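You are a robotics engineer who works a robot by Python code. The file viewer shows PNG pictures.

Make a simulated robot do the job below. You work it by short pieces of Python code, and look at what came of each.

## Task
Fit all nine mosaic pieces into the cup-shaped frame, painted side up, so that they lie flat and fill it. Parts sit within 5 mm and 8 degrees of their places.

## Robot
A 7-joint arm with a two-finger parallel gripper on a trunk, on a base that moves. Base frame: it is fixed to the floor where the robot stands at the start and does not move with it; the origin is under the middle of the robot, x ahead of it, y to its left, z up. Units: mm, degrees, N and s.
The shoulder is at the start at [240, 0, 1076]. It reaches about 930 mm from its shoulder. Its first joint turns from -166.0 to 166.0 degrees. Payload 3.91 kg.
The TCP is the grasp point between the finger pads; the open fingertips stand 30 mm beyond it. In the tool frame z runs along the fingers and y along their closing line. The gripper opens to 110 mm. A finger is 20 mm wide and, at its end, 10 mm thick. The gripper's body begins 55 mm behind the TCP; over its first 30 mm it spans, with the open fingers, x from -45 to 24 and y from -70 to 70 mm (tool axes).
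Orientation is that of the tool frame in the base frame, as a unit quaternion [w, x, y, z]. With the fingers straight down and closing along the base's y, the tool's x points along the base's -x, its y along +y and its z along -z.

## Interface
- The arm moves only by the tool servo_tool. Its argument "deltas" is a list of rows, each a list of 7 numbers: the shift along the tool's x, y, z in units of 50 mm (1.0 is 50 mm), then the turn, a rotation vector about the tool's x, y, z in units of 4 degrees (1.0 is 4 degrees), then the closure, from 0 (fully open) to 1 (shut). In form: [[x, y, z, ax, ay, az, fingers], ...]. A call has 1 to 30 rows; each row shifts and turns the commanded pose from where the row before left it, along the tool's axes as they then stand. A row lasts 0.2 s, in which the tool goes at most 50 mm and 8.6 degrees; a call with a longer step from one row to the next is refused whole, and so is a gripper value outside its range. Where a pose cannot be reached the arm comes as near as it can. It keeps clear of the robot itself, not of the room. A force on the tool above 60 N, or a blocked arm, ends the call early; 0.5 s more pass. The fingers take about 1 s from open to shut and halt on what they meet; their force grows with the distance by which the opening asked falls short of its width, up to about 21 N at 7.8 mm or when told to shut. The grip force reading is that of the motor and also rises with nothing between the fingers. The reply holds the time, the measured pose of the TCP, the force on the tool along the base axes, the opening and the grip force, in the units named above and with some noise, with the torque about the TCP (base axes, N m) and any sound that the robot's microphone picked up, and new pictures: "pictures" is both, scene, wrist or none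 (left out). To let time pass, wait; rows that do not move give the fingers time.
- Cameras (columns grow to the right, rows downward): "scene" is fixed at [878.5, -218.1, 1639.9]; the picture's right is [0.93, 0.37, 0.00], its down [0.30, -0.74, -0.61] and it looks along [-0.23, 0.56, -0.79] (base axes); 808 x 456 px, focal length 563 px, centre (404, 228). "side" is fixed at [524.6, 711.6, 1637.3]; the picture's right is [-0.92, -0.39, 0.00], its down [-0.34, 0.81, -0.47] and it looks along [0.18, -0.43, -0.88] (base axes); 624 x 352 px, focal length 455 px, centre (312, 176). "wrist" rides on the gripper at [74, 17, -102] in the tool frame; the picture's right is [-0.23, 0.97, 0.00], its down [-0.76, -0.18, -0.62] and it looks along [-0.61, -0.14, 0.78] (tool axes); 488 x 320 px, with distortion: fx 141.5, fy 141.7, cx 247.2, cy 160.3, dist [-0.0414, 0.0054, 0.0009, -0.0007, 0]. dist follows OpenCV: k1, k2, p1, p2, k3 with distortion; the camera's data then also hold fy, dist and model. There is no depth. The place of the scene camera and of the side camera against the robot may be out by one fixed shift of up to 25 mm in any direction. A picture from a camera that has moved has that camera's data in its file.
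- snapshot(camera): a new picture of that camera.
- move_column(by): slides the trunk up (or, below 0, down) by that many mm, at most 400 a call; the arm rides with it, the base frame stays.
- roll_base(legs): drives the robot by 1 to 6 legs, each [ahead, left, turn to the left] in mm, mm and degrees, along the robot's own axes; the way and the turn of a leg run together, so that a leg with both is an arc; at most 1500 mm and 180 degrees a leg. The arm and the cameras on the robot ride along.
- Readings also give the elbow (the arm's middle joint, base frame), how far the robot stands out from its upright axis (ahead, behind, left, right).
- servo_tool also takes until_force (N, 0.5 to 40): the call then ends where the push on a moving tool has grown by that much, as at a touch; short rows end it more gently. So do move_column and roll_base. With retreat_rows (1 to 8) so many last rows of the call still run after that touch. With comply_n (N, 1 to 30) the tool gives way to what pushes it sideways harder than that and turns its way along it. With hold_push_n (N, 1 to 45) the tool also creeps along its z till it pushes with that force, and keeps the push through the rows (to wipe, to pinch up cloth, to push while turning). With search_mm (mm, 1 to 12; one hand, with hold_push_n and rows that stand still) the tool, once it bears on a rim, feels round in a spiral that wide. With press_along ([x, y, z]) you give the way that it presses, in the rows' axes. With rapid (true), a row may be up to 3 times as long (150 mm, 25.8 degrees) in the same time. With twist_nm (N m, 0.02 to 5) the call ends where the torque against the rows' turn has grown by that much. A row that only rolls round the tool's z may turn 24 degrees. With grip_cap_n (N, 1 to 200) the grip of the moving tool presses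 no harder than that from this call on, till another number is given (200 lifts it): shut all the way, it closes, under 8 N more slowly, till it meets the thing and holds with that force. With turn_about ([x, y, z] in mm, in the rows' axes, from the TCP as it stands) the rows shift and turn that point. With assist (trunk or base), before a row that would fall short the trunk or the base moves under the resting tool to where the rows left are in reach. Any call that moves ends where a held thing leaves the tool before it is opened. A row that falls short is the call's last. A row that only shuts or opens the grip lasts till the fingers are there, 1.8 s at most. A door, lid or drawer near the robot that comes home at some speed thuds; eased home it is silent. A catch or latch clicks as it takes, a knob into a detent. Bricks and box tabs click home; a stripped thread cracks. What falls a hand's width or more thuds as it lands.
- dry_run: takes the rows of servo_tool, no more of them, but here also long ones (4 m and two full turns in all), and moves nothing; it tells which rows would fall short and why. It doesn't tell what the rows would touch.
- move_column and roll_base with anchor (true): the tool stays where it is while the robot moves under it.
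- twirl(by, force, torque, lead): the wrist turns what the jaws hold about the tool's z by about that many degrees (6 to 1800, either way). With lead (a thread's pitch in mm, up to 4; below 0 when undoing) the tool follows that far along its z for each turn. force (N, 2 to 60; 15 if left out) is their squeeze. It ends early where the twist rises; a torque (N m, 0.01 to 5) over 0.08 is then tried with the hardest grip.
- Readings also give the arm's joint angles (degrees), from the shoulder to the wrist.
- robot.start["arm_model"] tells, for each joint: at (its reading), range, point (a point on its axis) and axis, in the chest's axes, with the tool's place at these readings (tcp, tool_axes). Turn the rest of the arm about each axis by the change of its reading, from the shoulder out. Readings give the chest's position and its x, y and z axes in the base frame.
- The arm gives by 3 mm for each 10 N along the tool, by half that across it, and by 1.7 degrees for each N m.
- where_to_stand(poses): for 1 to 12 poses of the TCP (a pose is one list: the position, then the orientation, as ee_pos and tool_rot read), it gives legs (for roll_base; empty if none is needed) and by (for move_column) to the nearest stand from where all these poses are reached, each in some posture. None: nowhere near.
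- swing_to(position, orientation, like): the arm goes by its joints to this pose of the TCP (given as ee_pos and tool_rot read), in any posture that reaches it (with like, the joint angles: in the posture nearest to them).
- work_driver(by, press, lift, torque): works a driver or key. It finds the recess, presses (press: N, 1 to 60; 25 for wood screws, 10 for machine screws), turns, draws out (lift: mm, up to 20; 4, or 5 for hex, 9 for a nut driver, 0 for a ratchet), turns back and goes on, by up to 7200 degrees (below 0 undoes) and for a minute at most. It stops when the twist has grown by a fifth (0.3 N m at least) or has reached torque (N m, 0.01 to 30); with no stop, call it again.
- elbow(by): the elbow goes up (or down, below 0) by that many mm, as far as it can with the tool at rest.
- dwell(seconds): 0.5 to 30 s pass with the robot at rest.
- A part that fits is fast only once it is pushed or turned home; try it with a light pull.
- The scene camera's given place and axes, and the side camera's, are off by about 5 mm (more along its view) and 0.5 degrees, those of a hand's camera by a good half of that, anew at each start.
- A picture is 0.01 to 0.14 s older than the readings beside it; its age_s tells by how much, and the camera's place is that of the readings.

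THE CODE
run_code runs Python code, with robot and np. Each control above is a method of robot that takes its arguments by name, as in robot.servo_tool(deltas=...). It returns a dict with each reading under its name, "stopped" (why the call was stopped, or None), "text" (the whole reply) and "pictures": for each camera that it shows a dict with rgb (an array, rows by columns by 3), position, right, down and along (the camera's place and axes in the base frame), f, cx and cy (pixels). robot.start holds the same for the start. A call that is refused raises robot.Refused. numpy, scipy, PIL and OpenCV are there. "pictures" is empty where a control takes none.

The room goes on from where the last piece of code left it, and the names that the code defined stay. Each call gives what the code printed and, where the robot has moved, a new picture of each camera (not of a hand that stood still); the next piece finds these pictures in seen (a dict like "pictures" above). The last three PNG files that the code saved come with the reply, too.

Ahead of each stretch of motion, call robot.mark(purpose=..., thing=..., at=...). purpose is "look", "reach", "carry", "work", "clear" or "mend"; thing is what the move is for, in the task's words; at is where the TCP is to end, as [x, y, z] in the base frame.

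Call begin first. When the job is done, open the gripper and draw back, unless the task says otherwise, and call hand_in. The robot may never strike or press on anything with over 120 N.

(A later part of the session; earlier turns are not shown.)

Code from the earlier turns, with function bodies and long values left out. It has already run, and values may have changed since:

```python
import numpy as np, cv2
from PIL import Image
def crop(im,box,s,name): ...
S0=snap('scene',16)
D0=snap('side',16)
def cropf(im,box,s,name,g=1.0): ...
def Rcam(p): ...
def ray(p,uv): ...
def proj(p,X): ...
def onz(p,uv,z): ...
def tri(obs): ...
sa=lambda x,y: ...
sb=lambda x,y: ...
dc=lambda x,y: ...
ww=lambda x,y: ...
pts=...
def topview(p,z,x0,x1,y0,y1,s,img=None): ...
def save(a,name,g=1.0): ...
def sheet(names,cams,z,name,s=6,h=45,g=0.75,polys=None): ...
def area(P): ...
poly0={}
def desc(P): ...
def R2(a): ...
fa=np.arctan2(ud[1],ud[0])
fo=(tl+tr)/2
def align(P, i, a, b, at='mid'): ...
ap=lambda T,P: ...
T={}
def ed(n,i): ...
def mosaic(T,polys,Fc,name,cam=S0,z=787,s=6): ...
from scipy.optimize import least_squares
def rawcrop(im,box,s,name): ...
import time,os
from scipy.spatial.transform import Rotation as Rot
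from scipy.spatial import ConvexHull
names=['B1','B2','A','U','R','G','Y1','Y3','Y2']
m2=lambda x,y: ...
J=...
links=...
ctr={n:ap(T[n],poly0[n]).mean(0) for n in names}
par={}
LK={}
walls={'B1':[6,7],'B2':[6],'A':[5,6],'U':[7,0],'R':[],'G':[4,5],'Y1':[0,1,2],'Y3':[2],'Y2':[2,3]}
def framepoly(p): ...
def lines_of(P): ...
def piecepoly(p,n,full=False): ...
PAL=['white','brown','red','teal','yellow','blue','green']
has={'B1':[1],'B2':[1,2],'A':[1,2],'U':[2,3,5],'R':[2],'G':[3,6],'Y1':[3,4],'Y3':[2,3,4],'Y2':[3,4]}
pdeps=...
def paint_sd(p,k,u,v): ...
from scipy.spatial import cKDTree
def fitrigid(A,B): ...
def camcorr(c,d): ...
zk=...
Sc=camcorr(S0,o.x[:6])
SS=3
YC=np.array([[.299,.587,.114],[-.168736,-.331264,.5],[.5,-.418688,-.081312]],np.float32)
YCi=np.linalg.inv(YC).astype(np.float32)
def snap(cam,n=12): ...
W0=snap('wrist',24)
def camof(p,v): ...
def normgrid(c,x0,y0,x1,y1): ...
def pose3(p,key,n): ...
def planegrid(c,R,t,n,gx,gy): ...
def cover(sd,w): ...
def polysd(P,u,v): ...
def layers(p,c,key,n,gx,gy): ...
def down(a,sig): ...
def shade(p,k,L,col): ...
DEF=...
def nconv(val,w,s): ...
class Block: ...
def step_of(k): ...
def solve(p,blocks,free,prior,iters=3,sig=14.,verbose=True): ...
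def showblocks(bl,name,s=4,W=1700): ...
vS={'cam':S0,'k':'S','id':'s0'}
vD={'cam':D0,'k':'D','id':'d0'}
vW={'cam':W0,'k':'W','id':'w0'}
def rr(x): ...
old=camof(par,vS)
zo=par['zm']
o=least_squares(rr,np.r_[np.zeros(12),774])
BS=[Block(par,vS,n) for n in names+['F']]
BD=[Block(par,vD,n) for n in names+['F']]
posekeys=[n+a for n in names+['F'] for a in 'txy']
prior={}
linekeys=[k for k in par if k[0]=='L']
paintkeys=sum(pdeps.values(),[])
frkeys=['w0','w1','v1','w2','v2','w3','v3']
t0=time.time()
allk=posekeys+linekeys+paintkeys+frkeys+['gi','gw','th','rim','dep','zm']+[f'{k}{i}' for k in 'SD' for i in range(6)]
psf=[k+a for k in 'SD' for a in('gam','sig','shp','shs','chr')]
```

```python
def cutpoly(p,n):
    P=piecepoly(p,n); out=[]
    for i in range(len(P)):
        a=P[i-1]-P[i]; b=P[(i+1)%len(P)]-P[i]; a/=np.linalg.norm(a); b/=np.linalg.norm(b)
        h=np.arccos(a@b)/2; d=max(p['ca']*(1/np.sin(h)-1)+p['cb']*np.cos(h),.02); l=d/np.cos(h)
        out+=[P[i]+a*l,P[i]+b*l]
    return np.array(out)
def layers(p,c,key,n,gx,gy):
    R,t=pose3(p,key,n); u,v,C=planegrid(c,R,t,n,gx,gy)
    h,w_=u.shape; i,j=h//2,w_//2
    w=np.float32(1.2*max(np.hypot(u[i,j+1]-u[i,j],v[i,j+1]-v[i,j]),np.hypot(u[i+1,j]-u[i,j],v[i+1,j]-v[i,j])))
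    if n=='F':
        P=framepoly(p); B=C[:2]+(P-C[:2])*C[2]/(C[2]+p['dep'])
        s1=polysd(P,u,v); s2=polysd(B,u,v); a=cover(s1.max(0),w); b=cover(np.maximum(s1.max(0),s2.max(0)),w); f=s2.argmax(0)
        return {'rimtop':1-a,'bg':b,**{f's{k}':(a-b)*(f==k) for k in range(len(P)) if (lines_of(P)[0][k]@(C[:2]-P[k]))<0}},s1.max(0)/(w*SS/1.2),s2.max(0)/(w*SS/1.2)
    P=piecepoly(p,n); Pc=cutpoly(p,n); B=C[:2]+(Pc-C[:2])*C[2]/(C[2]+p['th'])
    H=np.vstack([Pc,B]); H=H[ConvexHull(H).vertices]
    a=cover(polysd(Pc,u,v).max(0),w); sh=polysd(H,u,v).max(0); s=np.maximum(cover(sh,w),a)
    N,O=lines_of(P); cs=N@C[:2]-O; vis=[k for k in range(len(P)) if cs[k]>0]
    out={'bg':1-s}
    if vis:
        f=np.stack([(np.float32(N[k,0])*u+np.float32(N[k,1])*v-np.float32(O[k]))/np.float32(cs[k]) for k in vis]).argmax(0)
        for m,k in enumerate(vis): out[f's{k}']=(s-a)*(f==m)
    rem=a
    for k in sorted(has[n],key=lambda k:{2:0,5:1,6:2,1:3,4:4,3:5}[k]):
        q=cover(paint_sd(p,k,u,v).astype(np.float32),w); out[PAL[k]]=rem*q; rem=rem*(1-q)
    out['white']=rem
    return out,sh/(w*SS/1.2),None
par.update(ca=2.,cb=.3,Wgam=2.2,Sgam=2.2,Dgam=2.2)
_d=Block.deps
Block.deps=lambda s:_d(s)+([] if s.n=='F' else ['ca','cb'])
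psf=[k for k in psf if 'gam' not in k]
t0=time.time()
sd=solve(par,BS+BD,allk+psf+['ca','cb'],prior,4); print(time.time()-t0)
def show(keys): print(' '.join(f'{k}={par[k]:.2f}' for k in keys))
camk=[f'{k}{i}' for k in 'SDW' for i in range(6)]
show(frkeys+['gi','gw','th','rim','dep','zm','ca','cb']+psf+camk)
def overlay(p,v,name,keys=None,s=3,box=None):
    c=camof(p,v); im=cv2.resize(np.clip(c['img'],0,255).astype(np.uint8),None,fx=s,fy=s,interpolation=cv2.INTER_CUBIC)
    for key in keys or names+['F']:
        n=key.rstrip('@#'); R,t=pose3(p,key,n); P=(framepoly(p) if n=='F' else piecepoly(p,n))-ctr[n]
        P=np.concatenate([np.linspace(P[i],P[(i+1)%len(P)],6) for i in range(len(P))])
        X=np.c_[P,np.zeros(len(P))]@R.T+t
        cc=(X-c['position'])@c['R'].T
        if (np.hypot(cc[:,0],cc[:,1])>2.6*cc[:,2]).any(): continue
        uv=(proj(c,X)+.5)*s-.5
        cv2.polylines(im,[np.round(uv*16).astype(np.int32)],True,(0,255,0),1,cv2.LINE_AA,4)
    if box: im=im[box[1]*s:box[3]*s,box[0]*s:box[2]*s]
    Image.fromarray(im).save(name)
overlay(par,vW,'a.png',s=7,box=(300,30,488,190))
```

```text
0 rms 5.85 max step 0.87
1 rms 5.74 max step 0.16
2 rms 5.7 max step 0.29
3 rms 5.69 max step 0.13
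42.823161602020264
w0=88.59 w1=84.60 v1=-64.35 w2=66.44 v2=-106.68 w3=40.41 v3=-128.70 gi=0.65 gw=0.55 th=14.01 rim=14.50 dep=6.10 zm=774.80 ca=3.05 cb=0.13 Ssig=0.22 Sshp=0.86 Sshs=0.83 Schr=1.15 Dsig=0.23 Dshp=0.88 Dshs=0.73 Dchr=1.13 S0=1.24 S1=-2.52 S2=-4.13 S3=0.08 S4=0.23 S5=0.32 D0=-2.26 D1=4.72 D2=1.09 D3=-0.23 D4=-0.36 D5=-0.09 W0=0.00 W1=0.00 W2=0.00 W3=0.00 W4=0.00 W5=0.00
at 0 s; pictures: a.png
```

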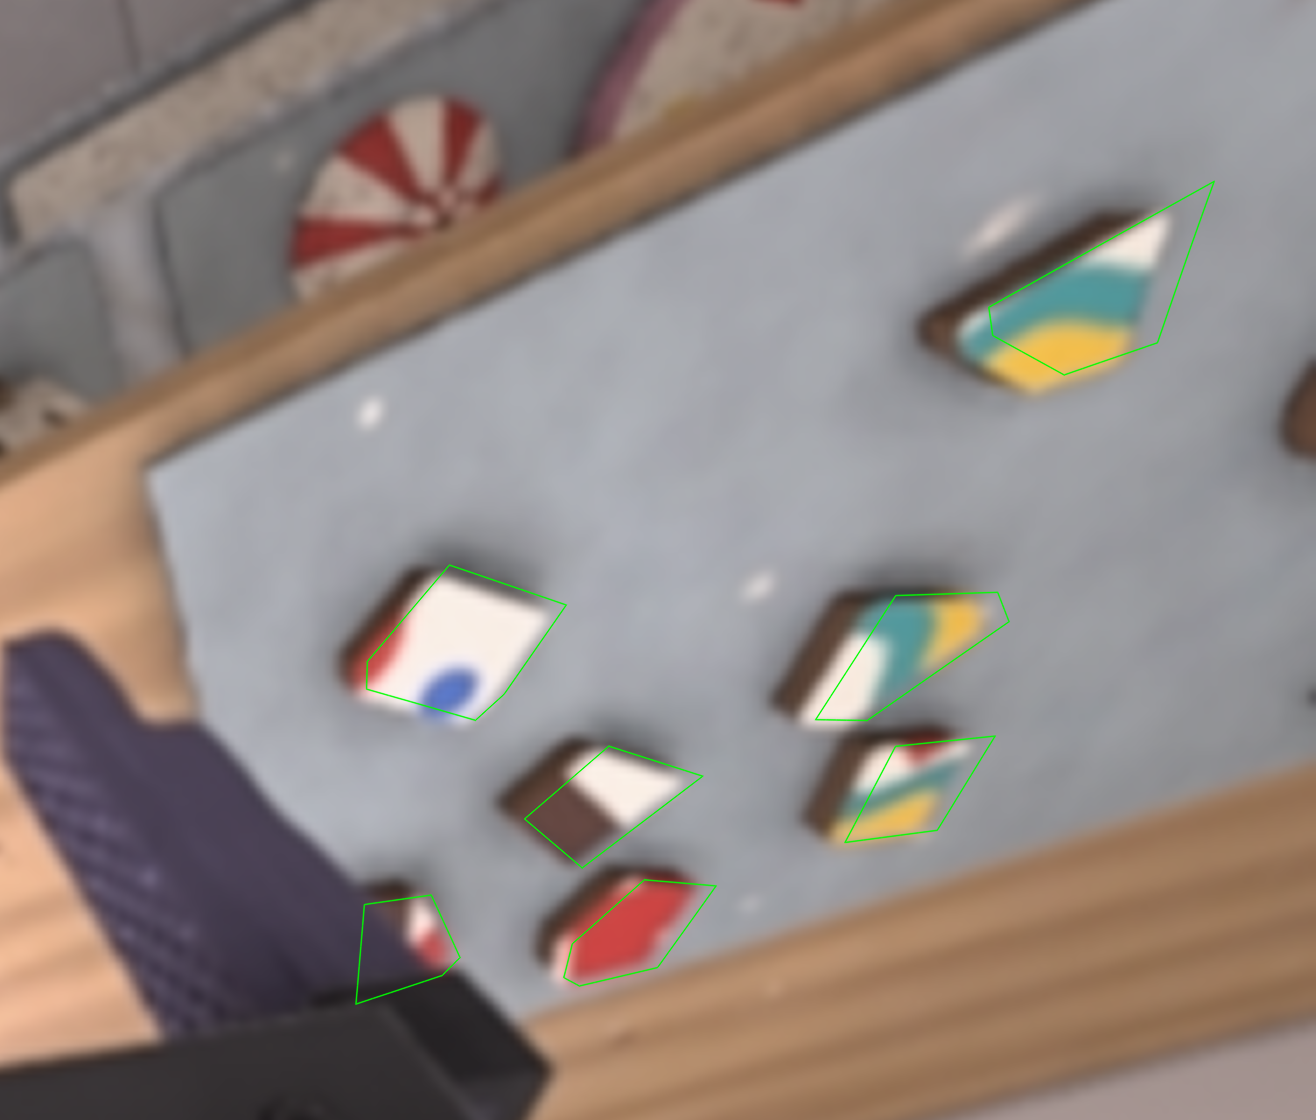

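```python
def quat2R(q): return Rot.from_quat([q[1],q[2],q[3],q[0]]).as_matrix()
def R2quat(R): q=Rot.from_matrix(R).as_quat(); return [q[3],q[0],q[1],q[2]]
Rt0=quat2R(robot.start['tool_rot']); pt0=np.array(robot.start['ee_pos'])
print('mount',Rt0.T@(W0['position']-pt0),(Rcam(W0)@Rt0).round(4))
im=cv2.resize(np.clip(255*(W0['img']/255)**.6,0,255).astype(np.uint8),None,fx=6,fy=6,interpolation=cv2.INTER_CUBIC)
for sg in(-1,1):
    for Q in([(-10,55,30),(10,55,30),(10,65,30),(-10,65,30)],[(-10,55,30),(10,55,30),(10,55,-30),(-10,55,-30)],[(10,55,30),(10,65,30),(10,65,0),(10,55,0)]):
        X=(np.array(Q)*[1,sg,1])@Rt0.T+pt0; uv=(proj(W0,X)+.5)*6-.5
        cv2.polylines(im,[np.round(uv*16).astype(np.int32)],True,(0,255,0),1,cv2.LINE_AA,4)
Image.fromarray(im[100*6:230*6,130*6:390*6]).save('a.png')
def roundpoly(p,n,r=3.,m=5):
    P=piecepoly(p,n); N,O=lines_of(P); out=[]
    for i in range(len(P)):
        c=np.linalg.solve([N[i-1],N[i]],[O[i-1]-r,O[i]-r]); a0=np.arctan2(*N[i-1][::-1]); da=(np.arctan2(*N[i][::-1])-a0)%(2*np.pi)
        out+=[c+r*np.array([np.cos(a0+da*k/(m-1)),np.sin(a0+da*k/(m-1))]) for k in range(m)]
    return np.array(out)
def sep(A,B):
    Na,Oa=lines_of(A); Nb,Ob=lines_of(B)
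    return max(((B@Na.T).min(0)-Oa).max(),((A@Nb.T).min(0)-Ob).max())
RP={n:roundpoly(par,n) for n in names}
def dense(P,s=.1): return np.concatenate([np.linspace(P[i],P[(i+1)%len(P)],max(int(np.linalg.norm(P[i]-P[(i+1)%len(P)])/s),2),endpoint=False) for i in range(len(P))])
def grips(n):
    P,lab=piecepoly(par,n,True); N,O=lines_of(P); D=dense(RP[n]); out=[]
    for i in range(len(P)):
        nn=N[i]; tt=np.array([-nn[1],nn[0]]); a=D@nn; b=D@tt; fl=b[a>O[i]-.02]
        for c in np.arange(fl.min()-6,fl.max()+6,1.):
            lo,hi=max(fl.min(),c-10),min(fl.max(),c+10); m=abs(b-c)<=10
            if hi-lo<6: continue
            j=np.where(m)[0][a[m].argmin()]; e=D[(j+1)%len(D)]-D[j-1]; ang=np.degrees(np.arcsin(abs(e@nn)/np.linalg.norm(e))) if abs(b[j]-c)>9.8 else 0
            mar=min(b[j]-lo,hi-b[j]); w=O[i]-a[j]
            cl={}
            for q in names:
                if q==n: continue
                s=min(sep(np.array([nn*x0+tt*(c-10),nn*x1+tt*(c-10),nn*x1+tt*(c+10),nn*x0+tt*(c+10)]),RP[q]) for x0,x1 in((O[i],O[i]+15),(a[j]-15,a[j])))
                if s<2: cl[q]=round(s,1)
            out.append(dict(edge=lab[i],nn=nn,c=c,g=nn*(O[i]+a[j])/2+tt*c,w=w,mar=mar,ang=ang,cl=cl,fl=hi-lo,off=c-ctr[n]@tt))
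    return out
GR={n:grips(n) for n in names}
for n in names:
    print(n,piecepoly(par,n).round(1).tolist())
    best={}
    for g in GR[n]:
        if g['mar']>=2.5 or (g['ang']<9 and g['mar']>-.5):
            k=(g['edge'],tuple(g['cl']))
            sc=g['mar']-.05*abs(g['off'])
            if k not in best or sc>best[k][0]: best[k]=(sc,g)
    for k,(sc,g) in best.items(): print('   ',g['edge'],'w%.1f mar%.1f ang%.1f flat%.0f off%.0f'%(g['w'],g['mar'],g['ang'],g['fl'],g['off']),{a:float(b) for a,b in g['cl'].items()},g['g'].round(1))
```

```text
{'R': -8.1, 'G': -12.4, 'Y2': 0.7} [ 37.8 -27.6]
    W6 w54.2 mar3.6 ang0.0 flat16 off17 {'B2': 1.5, 'R': -14.1, 'G': -6.4, 'Y2': 0.7} [ 31.8 -27.6]
    B2 w68.0 mar2.8 ang0.0 flat20 off-4 {'B2': -13.7} [ 53.9 -22.2]
    B2 w68.0 mar4.3 ang0.0 flat19 off-2 {'B2': -13.7, 'G': 1.0} [ 53.5 -24.1]
    B2 w68.0 mar4.3 ang0.0 flat17 off0 {'B2': -13.7, 'R': 0.6, 'G': -0.5} [ 53.1 -26.1]
    R w71.8 mar2.6 ang0.0 flat19 off-5 {'B2': 1.5, 'R': -13.7} [ 53.3 -15.9]
    R w71.8 mar9.6 ang0.0 flat20 off2 {'R': -13.7} [ 57.3 -21.7]
    R w71.8 mar4.4 ang0.0 flat18 off8 {'R': -13.7, 'G': 1.7} [ 60.7 -26.6]
    G w55.5 mar4.9 ang0.0 flat13 off-16 {'B2': -4.2, 'R': -3.4, 'G': -13.7, 'Y2': 1.2} [ 32.5 -27.5]
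    G w55.5 mar4.9 ang0.0 flat18 off-11 {'B2': -2.5, 'R': 1.6, 'G': -13.7} [ 37.2 -25.8]
    G w55.5 mar4.9 ang0.0 flat20 off-9 {'B2': -0.8, 'G': -13.7} [ 39.1 -25.1]
    G w55.5 mar1.9 ang0.0 flat20 off-6 {'G': -13.7} [ 41.9 -24.1]
U [[-21.6, -81.8], [-28.1, -45.1], [-37.5, -38.2], [-84.8, -52.2], [-84.1, -64.2], [-70.6, -95.6]]
    R w58.4 mar7.3 ang0.0 flat20 off3 {'R': -13.7} [-54.9 -61.5]
    R w58.4 mar7.8 ang0.0 flat19 off4 {'B2': 1.7, 'R': -13.7} [-55.  -60.6]
    R w58.4 mar3.7 ang0.0 flat11 off12 {'B1': 1.9, 'B2': -6.3, 'R': -13.7} [-56.4 -52.7]
    B2 w64.9 mar4.5 ang0.0 flat9 off-10 {'B2': -13.7, 'R': -6.9, 'Y1': -7.1} [-48.2 -70.6]
    B2 w64.9 mar4.5 ang0.0 flat9 off-2 {'B1': -5.4, 'B2': -13.7, 'R': 1.1, 'Y1': -2.5} [-54.7 -65.8]
    B2 w64.9 mar4.5 ang0.0 flat9 off-0 {'B1': -6.9, 'B2': -13.7, 'Y1': -0.5} [-56.3 -64.6]
    B2 w64.9 mar1.5 ang0.0 flat6 off3 {'B1': -9.1, 'B2': -13.7} [-58.7 -62.9]
    B1 w46.2 mar0.0 ang0.7 flat20 off-15 {'B1': -13.7, 'Y1': -14.0, 'Y3': 1.4} [-41.8 -63.6]
    B1 w46.0 mar0.0 ang0.7 flat20 off0 {'B1': -13.7, 'Y1': -14.0} [-56.2 -67.8]
    W7 w58.7 mar0.1 ang6.5 flat9 off-13 {'B1': 0.0, 'B2': -3.7, 'R': -15.1} [-55.4 -51.7]
    W0 w58.7 mar4.8 ang0.0 flat20 off-1 {'B2': -4.2, 'R': -15.1} [-53.  -62.1]
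    Y1 w46.0 mar0.1 ang0.7 flat20 off-0 {'B1': -14.0, 'Y1': -13.7} [-56.1 -67.6]
    Y1 w46.2 mar0.5 ang0.0 flat20 off15 {'B1': -13.9, 'Y1': -13.7, 'Y3': 1.7} [-41.7 -63.4]
    Y1 w46.2 mar2.2 ang0.0 flat20 off17 {'B1': -13.9, 'B2': 0.4, 'Y1': -13.7, 'Y3': -0.3} [-39.8 -62.9]
    Y1 w46.2 mar2.2 ang0.0 flat16 off21 {'B1': -13.9, 'B2': -3.6, 'R': 1.8, 'Y1': -13.7, 'Y3': -4.2} [-35.9 -61.8]
R [[33.9, -68.2], [36.1, -56.3], [17.1, -29.0], [-26.8, -45.2], [-20.7, -79.9], [16.5, -81.4]]
    G w63.2 mar0.1 ang0.9 flat9 off-2 {'U': -19.6, 'G': -13.7, 'Y2': -7.6} [  2.8 -62.2]
    G w63.2 mar1.0 ang0.0 flat10 off-1 {'B2': 1.7, 'U': -19.3, 'G': -13.7, 'Y2': -6.8} [  3.  -61.3]
    G w63.2 mar1.0 ang0.0 flat10 off-0 {'B2': 0.7, 'A': 1.9, 'U': -18.9, 'G': -13.7, 'Y2': -5.8} [  3.2 -60.3]
    G w63.2 mar1.0 ang0.0 flat10 off2 {'B1': 2.0, 'B2': -1.3, 'A': -0.1, 'U': -18.2, 'G': -13.7, 'Y2': -3.8} [  3.6 -58.3]
    G w63.2 mar1.0 ang0.0 flat10 off8 {'B1': -1.5, 'B2': -7.3, 'A': -6.1, 'U': -15.6, 'G': -13.7} [  4.7 -52.4]
    A w59.3 mar5.8 ang0.0 flat19 off-1 {'A': -13.7, 'U': -7.3, 'G': 1.4, 'Y1': -8.8, 'Y3': -8.3} [  6.  -64.9]
    A w59.3 mar9.8 ang0.0 flat20 off3 {'A': -13.7, 'U': -11.3, 'Y1': -8.8, 'Y3': -6.5} [  3.7 -61.6]
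    A w59.3 mar1.2 ang0.0 flat18 off12 {'B2': 1.7, 'A': -13.7, 'U': -20.0, 'Y1': -1.8, 'Y3': 1.8} [ -1.4 -54.3]
    A w59.3 mar0.2 ang5.3 flat17 off13 {'B2': 0.7, 'A': -13.7, 'U': -20.5, 'Y1': -0.8} [ -2.  -53.4]
    B2 w48.7 mar1.5 ang0.0 flat18 off-8 {'B2': -13.7, 'A': 1.6, 'Y3': -0.1, 'Y2': -18.3} [ 16.  -55.4]
    B2 w48.7 mar9.5 ang0.0 flat20 off0 {'B2': -13.7, 'Y3': -8.1, 'Y2': -13.0} [  8.5 -58.2]
    U w59.8 mar9.6 ang0.0 flat20 off-0 {'A': -8.4, 'U': -13.7, 'G': -12.1} [  6.5 -62. ]
    U w59.8 mar6.6 ang0.0 flat18 off3 {'A': -5.4, 'U': -13.7, 'G': -15.1, 'Y3': 1.6} [  7.1 -65. ]
    U w59.8 mar4.6 ang0.0 flat16 off5 {'A': -3.4, 'U': -13.7, 'G': -17.0, 'Y1': 1.4, 'Y3': -0.2, 'Y2': 1.5} [  7.4 -66.9]
    Y3 w51.7 mar0.8 ang0.0 flat20 off-4 {'B2': -19.8, 'A': 1.4, 'Y3': -13.7} [  5.7 -55.1]
    Y3 w51.7 mar1.8 ang0.0 flat17 off-0 {'B2': -17.8, 'A': -2.6, 'Y3': -13.7, 'Y2': -1.1} [  9.7 -55.2]
G [[84.1, -64.2], [85.6, -39.2], [37.4, -56.6], [35.2, -68.4], [68.0, -101.6]]
    W5 w47.6 mar0.1 ang7.2 flat20 off14 {'A': -8.8, 'R': -14.1} [ 60.9 -52.5]
    A w50.3 mar0.1 ang5.0 flat20 off-6 {'A': -13.7} [ 69.1 -71.9]
    A w50.4 mar9.7 ang0.0 flat20 off5 {'A': -13.7, 'Y2': -8.0} [ 58.8 -75.6]
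    A w50.4 mar5.7 ang0.0 flat18 off9 {'A': -13.7, 'R': 1.0, 'Y2': -9.4} [ 55.1 -77. ]
    Y2 w54.0 mar5.3 ang0.0 flat19 off-7 {'A': -12.3, 'R': 1.7, 'Y2': -13.7} [ 61.7 -56.9]
    Y2 w54.0 mar9.7 ang0.0 flat20 off-2 {'A': -7.8, 'Y2': -13.7} [ 65.2 -60.4]
    Y2 w53.9 mar0.1 ang5.8 flat20 off8 {'Y2': -13.7} [ 72.2 -67.5]
    W4 w45.6 mar0.1 ang2.4 flat20 off-11 {'R': -15.9, 'Y2': -2.1} [ 54.4 -75.6]
    W4 w45.6 mar7.1 ang0.0 flat20 off-4 {'A': -4.4, 'R': -15.9, 'Y2': 1.5} [ 57.1 -69.2]
    W4 w45.6 mar9.9 ang0.0 flat20 off-1 {'A': -7.4, 'R': -15.4} [ 58.3 -66.4]
Y1 [[-17.1, -128.1], [-23.2, -83.6], [-70.1, -96.8], [-66.0, -106.3], [-40.2, -128.1]]
    Y3 w47.4 mar1.2 ang0.0 flat20 off3 {'Y3': -13.7} [ -44.3 -104.2]
    Y3 w47.4 mar5.3 ang0.0 flat19 off8 {'U': -1.8, 'Y3': -13.7} [-45.  -99.2]
    Y3 w47.4 mar5.3 ang0.0 flat17 off10 {'U': -2.4, 'R': 1.7, 'Y3': -13.7} [-45.3 -97.3]
    U w43.7 mar4.8 ang0.0 flat14 off-22 {'U': -13.7, 'R': 1.1, 'Y3': -3.2} [ -24.4 -106.6]
    U w43.7 mar4.8 ang0.0 flat20 off-16 {'U': -13.7, 'Y3': -0.9} [ -30.2 -108.2]
    U w43.7 mar0.8 ang0.0 flat20 off-12 {'U': -13.7} [ -34.1 -109.3]
    W0 w47.5 mar1.5 ang0.0 flat7 off-6 {'U': -1.5, 'R': -5.0, 'Y3': -16.9} [-43.  -99.8]
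    W1 w43.5 mar9.7 ang0.0 flat20 off3 {'U': -8.5, 'R': -8.1, 'Y3': -9.7} [ -37.8 -101.7]
    W2 w43.7 mar0.1 ang3.5 flat13 off11 {'U': -18.5} [ -36.3 -106.3]
    W2 w43.7 mar0.9 ang0.0 flat15 off13 {'U': -18.1, 'R': 1.8} [ -34.3 -106.3]
    W2 w43.7 mar4.7 ang0.0 flat19 off17 {'U': -17.0, 'R': -2.2, 'Y3': -1.4} [ -30.3 -106.3]
Y3 [[21.5, -128.1], [16.0, -82.7], [-22.2, -81.1], [-15.8, -128.1]]
    Y2 w37.5 mar0.0 ang0.9 flat20 off-0 {'Y1': -14.0, 'Y2': -13.7} [  -0.3 -104.2]
    R w46.3 mar0.1 ang2.3 flat17 off-9 {'R': -13.7, 'Y2': 1.1} [   5.6 -105.4]
    R w46.6 mar3.2 ang0.0 flat20 off2 {'R': -13.7} [  -5.4 -105.1]
    R w46.6 mar7.4 ang0.0 flat19 off7 {'R': -13.7, 'Y1': -0.3} [ -10.4 -104.9]
    R w46.6 mar7.4 ang0.0 flat18 off8 {'U': 1.7, 'R': -13.7, 'Y1': -0.4} [ -11.4 -104.9]
    Y1 w37.6 mar5.7 ang0.0 flat20 off-12 {'U': 0.7, 'R': -1.8, 'Y1': -13.7, 'Y2': -13.9} [ -1.8 -92. ]
    Y1 w37.6 mar3.7 ang0.0 flat20 off-10 {'R': 0.2, 'Y1': -13.7, 'Y2': -14.0} [ -1.5 -94. ]
    Y1 w37.6 mar1.7 ang0.0 flat20 off-8 {'Y1': -13.7, 'Y2': -14.0} [ -1.2 -96. ]
    W2 w46.7 mar0.0 ang2.3 flat20 off-0 {'R': -14.5} [  -3.3 -104.8]
    W2 w46.3 mar0.0 ang2.3 flat20 off10 {'R': -14.5, 'Y2': 1.2} [   6.7 -105. ]
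Y2 [[68.7, -104.1], [34.3, -69.5], [17.3, -82.4], [22.8, -128.1], [40.2, -128.1]]
    G w48.5 mar10.0 ang0.0 flat20 off-10 {'G': -13.7, 'Y3': -7.6} [  40.7 -110.3]
    R w49.2 mar0.1 ang3.1 flat8 off-19 {'A': 1.3, 'R': -13.7, 'G': -5.7} [ 48.8 -89.4]
    R w49.7 mar0.0 ang3.1 flat17 off-10 {'R': -13.7, 'G': 1.1} [ 41.8 -95. ]
    Y3 w47.0 mar9.9 ang0.0 flat20 off6 {'G': -4.7, 'Y3': -13.7} [  43.9 -107. ]
    Y3 w47.0 mar1.9 ang0.0 flat18 off14 {'Y3': -13.7} [  44.9 -114.9]
    W2 w57.6 mar0.1 ang6.3 flat8 off-11 {'R': -22.5, 'Y3': 0.0} [ 23.4 -99.3]
    W2 w57.7 mar0.1 ang4.0 flat9 off-10 {'R': -21.5, 'G': 1.0, 'Y3': 0.0} [ 24.4 -99.3]
    W2 w57.7 mar5.0 ang0.0 flat14 off-3 {'A': 0.7, 'R': -14.6, 'G': -6.0, 'Y3': 1.4} [ 31.4 -99.3]
    W2 w57.7 mar5.0 ang0.0 flat14 off-0 {'A': 0.7, 'R': -11.6, 'G': -9.0} [ 34.4 -99.3]
    W3 w49.7 mar9.9 ang0.0 flat20 off1 {'R': -14.2, 'Y3': -5.3} [  34.8 -100.2]
    W3 w49.7 mar0.9 ang0.0 flat20 off10 {'R': -14.7} [ 41.6 -94.4]
    W3 w49.6 mar0.1 ang3.1 flat20 off11 {'R': -14.7, 'G': 1.5} [ 42.4 -93.8]
    W3 w49.2 mar0.1 ang3.1 flat11 off20 {'A': 1.9, 'R': -14.2, 'G': -4.9} [ 49.4 -88.1]
at 0 s; pictures: a.png
```

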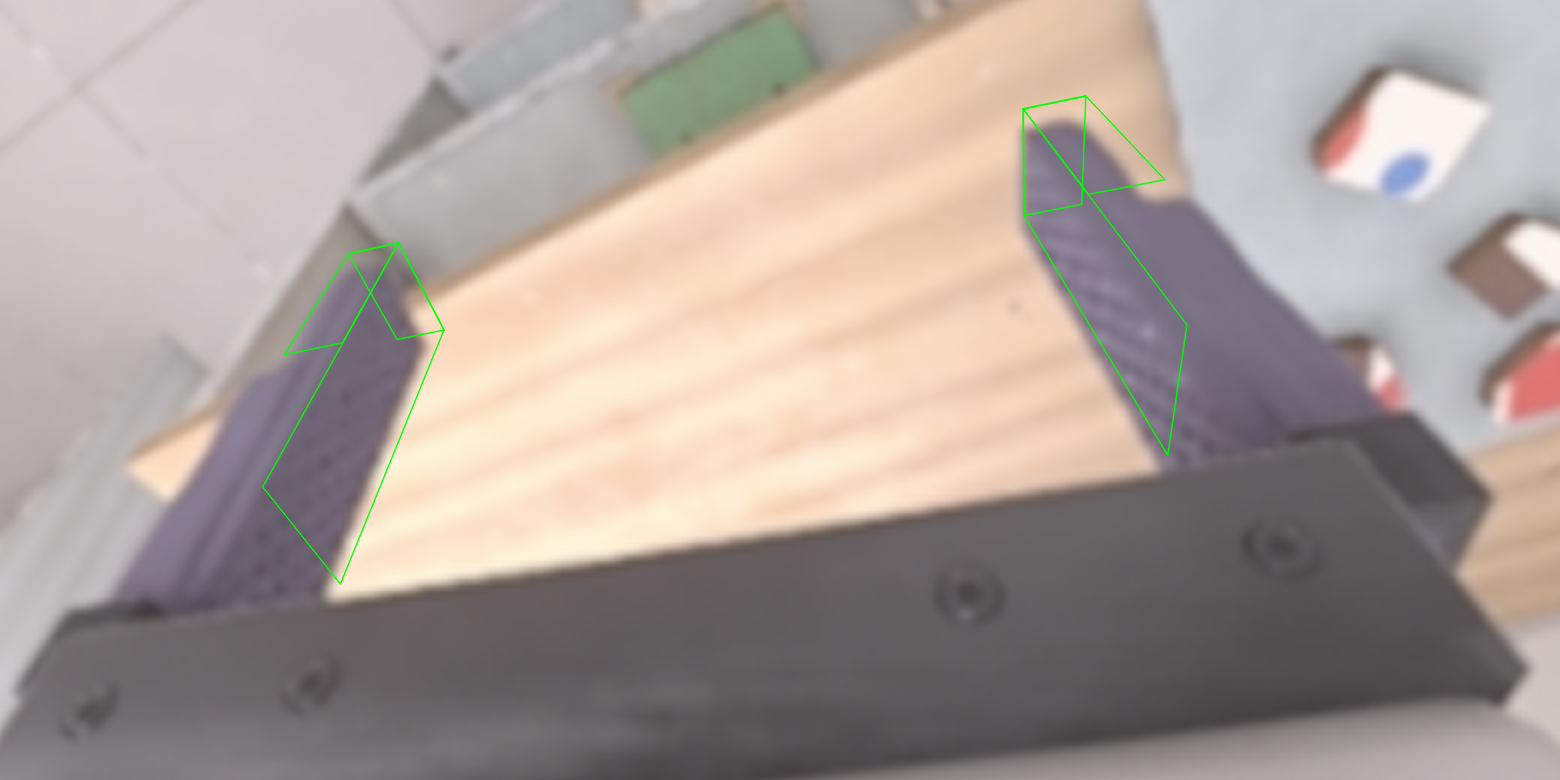

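```python
print('mount',(Rt0.T@(W0['position']-pt0)).round(2))
for n in ['B1','B2','A']:
    print(n,piecepoly(par,n).round(1).tolist())
    best={}
    for g in GR[n]:
        if (g['mar']>=2.5 or (g['ang']<9 and g['mar']>-.5)) and len(g['cl'])<=2:
            k=(g['edge'],tuple(g['cl']))
            sc=g['mar']-.05*abs(g['off'])
            if k not in best or sc>best[k][0]: best[k]=(sc,g)
    for k,(sc,g) in best.items(): print('   ',g['edge'],'w%.1f mar%.1f ang%.1f flat%.0f off%.0f'%(g['w'],g['mar'],g['ang'],g['fl'],g['off']),{a:float(b) for a,b in g['cl'].items()},g['g'].round(1))
for n in names+['F']: print(n,round(np.degrees(par[n+'t']),1),round(par[n+'x'],1),round(par[n+'y'],1),'turn',round((np.degrees(par['Ft']-par[n+'t'])+180)%360-180))
print('wall base',onz(S0,[(130,231),(358,252)],0).round(0))
def Ryaw(psi):
    a=np.radians(psi); return np.array([[np.cos(a),np.sin(a),0],[np.sin(a),-np.cos(a),0],[0,0,-1.]])
print(robot.where_to_stand(poses=[[par[n+'x'],par[n+'y'],812]+R2quat(Ryaw(90)) for n in names+['F']]))
```

```text
mount [  72.69   16.9  -102.95]
B1 [[-37.7, -36.9], [-41.9, -0.5], [-88.0, -0.5], [-84.9, -50.9]]
    B2 w47.7 mar0.0 ang3.1 flat20 off-0 {'B2': -13.7} [-63.3 -23.4]
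    W6 w49.4 mar2.2 ang0.0 flat19 off12 {'U': -17.7} [-75.5 -25.2]
    W7 w47.8 mar1.3 ang0.0 flat20 off4 {'B2': -14.7} [-62.4 -27.2]
    W7 w47.8 mar7.3 ang0.0 flat20 off10 {'B2': -14.4, 'U': -2.8} [-62.  -33.2]
    U w48.4 mar9.4 ang0.0 flat20 off-15 {'U': -13.7} [-78.5 -23.8]
B2 [[16.8, -27.8], [22.1, -0.5], [-40.6, -0.5], [-36.3, -37.4], [-27.4, -44.0]]
    A w60.7 mar9.9 ang0.0 flat20 off15 {'B1': -11.3, 'A': -13.7} [-10.3  -8.6]
    W6 w43.1 mar9.9 ang0.0 flat20 off13 {'U': -10.6, 'R': -9.9} [-26.5 -22.1]
    B1 w61.3 mar6.0 ang0.0 flat20 off-12 {'B1': -13.7, 'A': -15.7} [ -8.6 -10.3]
    R w44.4 mar3.0 ang0.0 flat20 off-9 {'B1': 0.7, 'R': -13.7} [-24.2 -19.2]
    R w44.4 mar1.0 ang0.0 flat20 off-7 {'R': -13.7} [-22.4 -18.5]
A [[85.7, -37.8], [88.0, -0.5], [23.5, -0.5], [18.1, -28.1], [37.0, -55.3]]
    W5 w68.0 mar4.3 ang0.0 flat19 off0 {'B2': -15.4, 'R': -3.0} [ 52.5 -24.9]
    W5 w68.0 mar0.3 ang0.0 flat20 off5 {'B2': -16.1} [ 52.8 -19.9]
    W6 w54.2 mar0.4 ang0.0 flat20 off1 {'R': 1.9, 'G': -19.3} [ 47.8 -27.6]
    B2 w68.0 mar2.8 ang0.0 flat20 off-4 {'B2': -13.7} [ 53.9 -22.2]
    B2 w68.0 mar4.3 ang0.0 flat19 off-2 {'B2': -13.7, 'G': 1.0} [ 53.5 -24.1]
    R w71.8 mar2.6 ang0.0 flat19 off-5 {'B2': 1.5, 'R': -13.7} [ 53.3 -15.9]
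    R w71.8 mar9.6 ang0.0 flat20 off2 {'R': -13.7} [ 57.3 -21.7]
    R w71.8 mar4.4 ang0.0 flat18 off8 {'R': -13.7, 'G': 1.7} [ 60.7 -26.6]
    G w55.5 mar4.9 ang0.0 flat20 off-9 {'B2': -0.8, 'G': -13.7} [ 39.1 -25.1]
    G w55.5 mar1.9 ang0.0 flat20 off-6 {'G': -13.7} [ 41.9 -24.1]
B1 -134.5 838.3 195.0 turn 61
B2 -171.3 902.8 135.5 turn 97
A 57.2 795.4 601.5 turn -131
U -133.5 758.6 119.4 turn 60
R -28.2 920.6 228.2 turn -46
G 1.7 854.0 522.2 turn -76
Y1 100.1 679.9 272.6 turn -174
Y3 86.8 860.0 320.4 turn -161
Y2 -140.3 794.7 288.2 turn 66
F -73.9 671.9 527.8 turn 0
wall base [[-514.  558.    0.]
 [ 298.  784.    0.]]
{'stopped': None, 'text': 'legs: [[150.0, 225.0, 0.0]]\nby: 0.0', 'legs': [[150.0, 225.0, 0.0]], 'by': 0.0, 'pictures': {}}
at 0 s; pictures: scene, wrist, side
```

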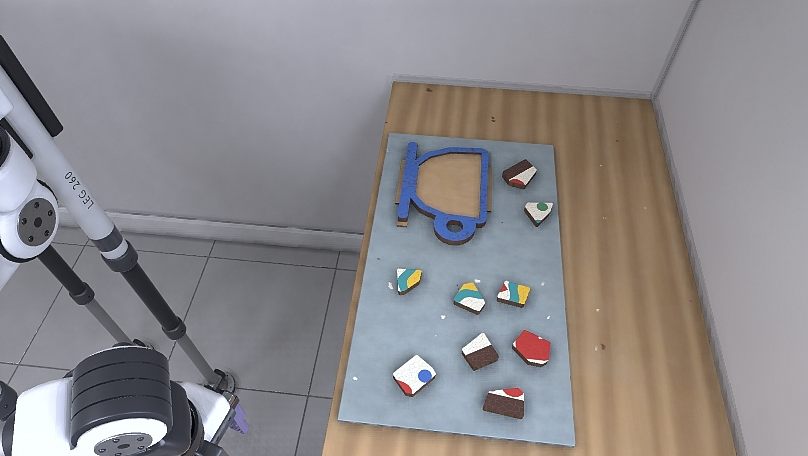

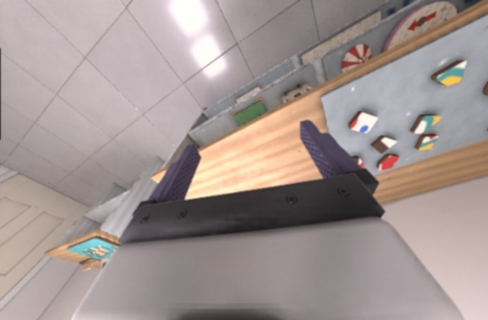

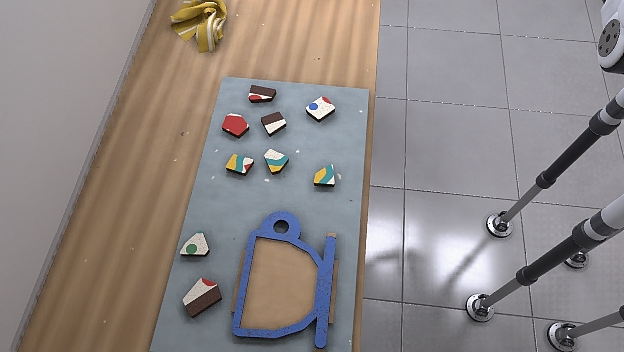

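```python
LOG=[]
def rep(r,tag=''):
    LOG.append((tag,{k:v for k,v in r.items() if k!='pictures'}))
    R=quat2R(r['tool_rot']); 
    print(tag,'t',r['time'],'pos',r['ee_pos'],'yaw %.2f'%np.degrees(np.arctan2(R[1,0],R[0,0])),'zaxis',np.degrees(R[:2,2]).round(2),'F',r['force'],'w',r['grip_width'],'gf',r['grasp_force'],'q',r['joint angles'],'stopped',r['stopped'])
robot.mark(purpose='reach',thing='mosaic piece (yellow and teal, bottom left)',at=[757.5,66.4,1011])
r=robot.roll_base(legs=[[130,220,0]]); print(r['text']); last=r
W1=snap('wrist',24); R_=quat2R(r['tool_rot']); print(R_.T@(W1['position']-r['ee_pos']),(Rcam(W1)@R_).round(4),(Rcam(W0)@Rt0).round(4))
```

```text
time: 2.4
ee_pos: [756.1, 62.8, 1012.8]
tool_rot: [0.001, 0.001, 1.0, 0.0]
force: [0.8, 0.2, -1.4]
moment: [-0.01, 0.03, 0.01]
grip_width: 109.9
grasp_force: 0.0
joint angles: [78.1, 91.1, -68.6, 116.3, -79.1, 108.6, -139.8]
elbow: [476.5, -128.1, 1094.4]
trunk travel left (down, up): [-591.0, 91.0]
robot x, y, heading: [128.9, 216.1, 0.0]
stands out: [679.0, 340.0, 340.0, 414.0]
chest position: [268.7, 216.4, 1075.9]
chest axes: [[1.0, -0.0017, 0.0002], [0.0017, 1.0, 0.0001], [-0.0002, -0.0001, 1.0]]
[  72.82890834   16.65417109 -102.34582891] [[-0.2266  0.974   0.0003]
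 [-0.7642 -0.1776 -0.6201]
 [-0.6039 -0.1407  0.7845]] [[-0.2281  0.9736  0.0013]
 [-0.7629 -0.1779 -0.6216]
 [-0.605  -0.1428  0.7833]]
at 2 s; pictures: scene, wrist, side
```

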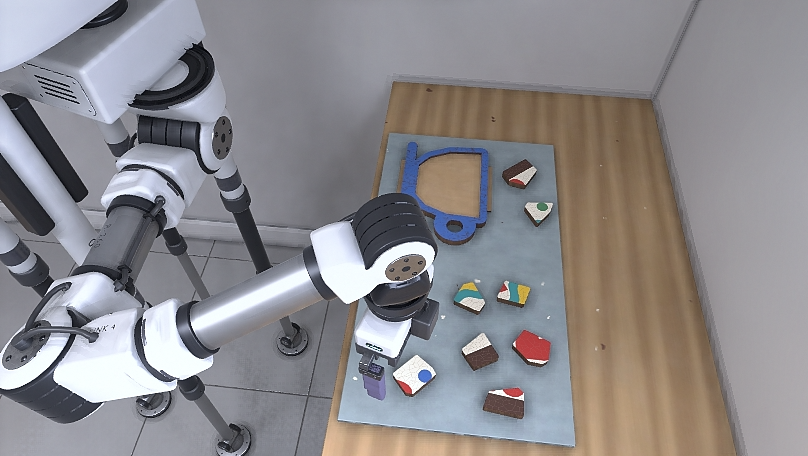

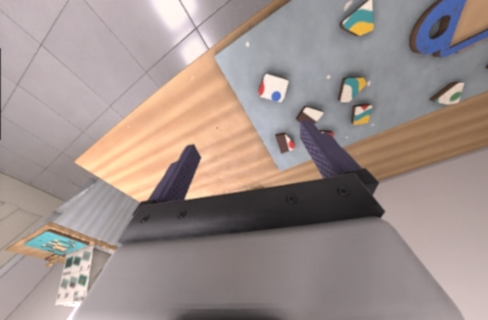

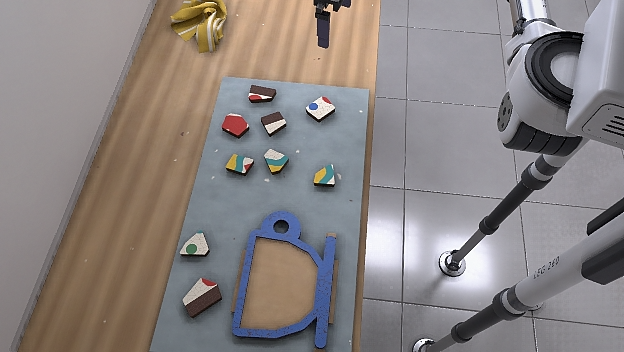

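```python
PIV=np.array([790.,350,775])
par.update(bx=0.,by=0.,bz=0.,bt=0.,bs=1.)
def b2m(p,X): return PIV+p['bs']*(np.asarray(X,float)-PIV)@Rot.from_euler('z',p['bt']).as_matrix().T+[p['bx'],p['by'],p['bz']]
def m2b(p,X): return PIV+((np.asarray(X,float)-PIV-[p['bx'],p['by'],p['bz']])/p['bs'])@Rot.from_euler('z',p['bt']).as_matrix()
def camof(p,v,use_e=True):
    c=v['cam']; k=v['k']; d=np.array([p[f'{k}{i}'] for i in range(6)])
    R=Rcam(c); pos=np.array(c['position'],float)
    if k=='W':
        pos=pos+R.T@d[:3]; R=Rot.from_rotvec(np.radians(d[3:])).as_matrix()@R
        pos=b2m(p,pos); R=R@Rot.from_euler('z',p['bt']).as_matrix().T
        e=np.array([p.get(f"{v['id']}e{i}",0.) for i in range(6)])
        if use_e and e.any(): pos=pos+e[:3]; R=R@Rot.from_rotvec(np.radians(e[3:])).as_matrix().T
    else:
        pos=pos+d[:3]; R=R@Rot.from_rotvec(np.radians(d[3:])).as_matrix().T
    q=dict(c); q['position']=pos; q['right'],q['down'],q['along']=R; q['R']=R
    return q
MR=(Rcam(W1)@R_+Rcam(W0)@Rt0)/2; U_,_,V_=np.linalg.svd(MR); MR=U_@V_; MP=np.array([73.5,16.8,-102.3])
def toolcam(p=None):
    c=dict(W0); c['position']=MP.copy(); c['right'],c['down'],c['along']=MR
    if p is not None:
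        d=np.array([p[f'W{i}'] for i in range(6)]); c['position']=MP+MR.T@d[:3]; c['right'],c['down'],c['along']=Rot.from_rotvec(np.radians(d[3:])).as_matrix()@MR
    return c
FSH=np.array([-1.5,3.])
def handmask(w,dil=3):
    m=np.zeros((320,488),np.uint8); c=toolcam()
    cv2.fillPoly(m,[np.array([(0,319),(70,319),(115,240),(135,198),(183,195),(325,175),(370,166),(390,212),(470,319)],np.int32)],1)
    for sg in(-1,1):
        for (y0,y1,z0,z1) in((0,9.5,30,-5),(0,19,0,-50)):
            X=np.array([(x,sg*(w/2+1+y),z) for x in(-10,10) for y in(y0,y1) for z in(z0,z1)],float)
            uv=proj(c,X)+FSH; cv2.fillConvexPoly(m,cv2.convexHull(np.round(uv*16).astype(np.int32)),1,8,4)
    return cv2.dilate(m,cv2.getStructuringElement(cv2.MORPH_ELLIPSE,(2*dil+1,)*2))==0
def visible(p,v,key,minfrac=.5,lim=1.9):
    n=key.rstrip('@#'); c=camof(p,v); R,t=pose3(p,key,n); P=dense(framepoly(p) if n=='F' else piecepoly(p,n),3)-ctr[n]
    X=np.c_[P,np.zeros(len(P))]@R.T+t; cc=(X-c['position'])@c['R'].T
    if (np.hypot(cc[:,0],cc[:,1])>(2.8 if n=='F' else lim)*cc[:,2]).any(): return False
    uv=np.round(proj(c,X)).astype(int); Hh,Ww=c['img'].shape[:2]
    ok=(uv[:,0]>2)&(uv[:,0]<Ww-3)&(uv[:,1]>2)&(uv[:,1]<Hh-3)
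    if v.get('mask') is not None: ok[ok]=v['mask'][uv[ok,1],uv[ok,0]]
    return ok.mean()>=minfrac
def coarse(p,v,keys,rad=9):
    obs=[]
    for key in keys:
        n=key.rstrip('@#')
        if n=='F': continue
        c=camof(p,v); b=Block(p,v,n,key,mar=3); L,_,_=layers(p,c,key,n,b.gx,b.gy)
        col={nm:np.array(DEF.get(nm,(70,52,45) if nm!='bg' else (160,163,168)),np.float32)/255 for nm in L}
        tp=shade(p,v['k'],L,col).astype(np.float32); x0,y0,x1,y1=b.box
        im=cv2.copyMakeBorder((c['img']/255).astype(np.float32),rad,rad,rad,rad,cv2.BORDER_REPLICATE)[y0:y1+2*rad,x0:x1+2*rad]
        s=cv2.matchTemplate(im,tp,cv2.TM_CCOEFF_NORMED); j=np.unravel_index(s.argmax(),s.shape)
        if s.max()>.6:
            t=pose3(p,key,n)[1]; obs.append((t,proj(c,t)+[j[1]-rad,j[0]-rad]))
    ek=[f"{v['id']}e{i}" for i in range(6)]
    def f(x):
        q=dict(p); q.update(zip(ek,x)); c=camof(q,v)
        return np.concatenate([x[:3]/6,x[3:]/.7]+[(proj(c,t)-uv)/.6 for t,uv in obs])
    o=least_squares(f,np.array([p.get(k,0.) for k in ek]),loss='soft_l1'); p.update(zip(ek,o.x)); return len(obs)
def solve(p,blocks,free,prior,iters=3,sig=14.,verbose=True,tol=0.):
    global lastH
    free=[k for k in free if k in p]; ix={k:i for i,k in enumerate(free)}
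    for it in range(iters):
        H=np.zeros((len(free),)*2); g=np.zeros(len(free)); cost=0;cnt=0
        for b in blocks:
            d=[k for k in dict.fromkeys(b.deps()) if k in ix]
            if not d: continue
            r=b.res(p)
            if len(r)==0: continue
            sg=b.v.get('sig',sig); w=1/(1+(r/(1.3*sg))**2)/sg**2
            Jm=np.empty((len(r),len(d)))
            for j,k in enumerate(d):
                q=dict(p); h=step_of(k)*(1 if it%2 else -1)*(.4 if b.v['k']=='W' else 1); q[k]+=h; Jm[:,j]=(b.res(q)-r)/h
            ii=[ix[k] for k in d]; H[np.ix_(ii,ii)]+=Jm.T@(Jm*w[:,None]); g[ii]+=Jm.T@(w*r); cost+=(r**2).sum(); cnt+=len(r)
        lastH=H.copy()
        for k,i in ix.items():
            if k in prior: m,s_=prior[k]; H[i,i]+=1/s_**2; g[i]+=(p[k]-m)/s_**2
            H[i,i]+=1/(step_of(k)*(60 if k[0] not in 'SD' or len(k)>2 else 150))**2
        C=np.linalg.inv(H); dx=-C@g
        for k,i in ix.items(): p[k]+=dx[i]
        for b in blocks: b.update(p)
        ms=max(abs(dx[i])/step_of(k)*.15 for k,i in ix.items())
        if verbose is True or (verbose and (it==iters-1 or ms<tol)): print('  it',it,'rms',round(np.sqrt(cost/max(cnt,1)),2),'max step',round(ms,2))
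        if ms<tol: break
    return {k:np.sqrt(C[i,i]) for k,i in ix.items()}
CAL=[]
def fitview(p,v,keys,docoarse=True,extra=[],iters=8):
    keys=[k for k in keys if visible(p,v,k,.5 if k!='F' else .3)]; ek=[f"{v['id']}e{i}" for i in range(6)]
    for k in ek: p.setdefault(k,0.)
    if docoarse: coarse(p,v,keys)
    bl=[Block(p,v,k.rstrip('@#'),k,mar=7) for k in keys]
    pr=dict(prior); pr.update({k:(0,8 if i<3 else 1.) for i,k in enumerate(ek)})
    sd=solve(p,bl,ek+extra,pr,iters,verbose=1,tol=.03)
    c=camof(p,v); v['meas']=(c['position'].copy(),c['R'].copy(),lastH[:6,:6].copy()); v['bl']=bl
    print(v['id'],keys,'e',np.round([p[k] for k in ek],2),'sd',np.round([sd[k] for k in ek],2))
    return bl
vW={'cam':W0,'k':'W','id':'w0','mask':handmask(110),'sig':10}; vW1={'cam':W1,'k':'W','id':'w1','mask':handmask(110),'sig':10}
prior.update(Wsig=(.9,.3),Wchr=(1,.3),Wgam=(1.5,.5),Wshp=(0,.2))
b0=fitview(par,vW,names); b1=fitview(par,vW1,names+['F'],extra=['Wsig','Wchr','Wgam']); b0=fitview(par,vW,names,False)
show(['Wsig','Wchr','Wgam'])
showblocks(b0+b1,'a.png',4)
save(cv2.resize(W1['img']*(.55+.45*vW1['mask'][...,None]),None,fx=3,fy=3,interpolation=cv2.INTER_CUBIC),'b.png',.7)
```

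```text
it 7 rms 6.03 max step 0.52
w0 ['B1', 'U', 'R', 'Y3', 'Y2'] e [-8.02 -0.46  2.72  0.18 -0.37 -0.14] sd [0.19 0.17 0.47 0.03 0.03 0.02]
  it 7 rms 3.62 max step 0.03
w1 ['B1', 'B2', 'U', 'G', 'Y1', 'Y3', 'Y2'] e [-6.21 -0.69  5.29 -0.1  -0.21 -0.19] sd [0.11 0.08 0.1  0.01 0.02 0.01]
  it 3 rms 4.95 max step 0.02
w0 ['B1', 'U', 'R', 'Y1', 'Y3', 'Y2'] e [-8.96 -0.5   6.56 -0.05 -0.25 -0.19] sd [0.15 0.15 0.25 0.02 0.02 0.02]
Wsig=0.83 Wchr=1.10 Wgam=1.64
at 2 s; pictures: a.png, b.png
```

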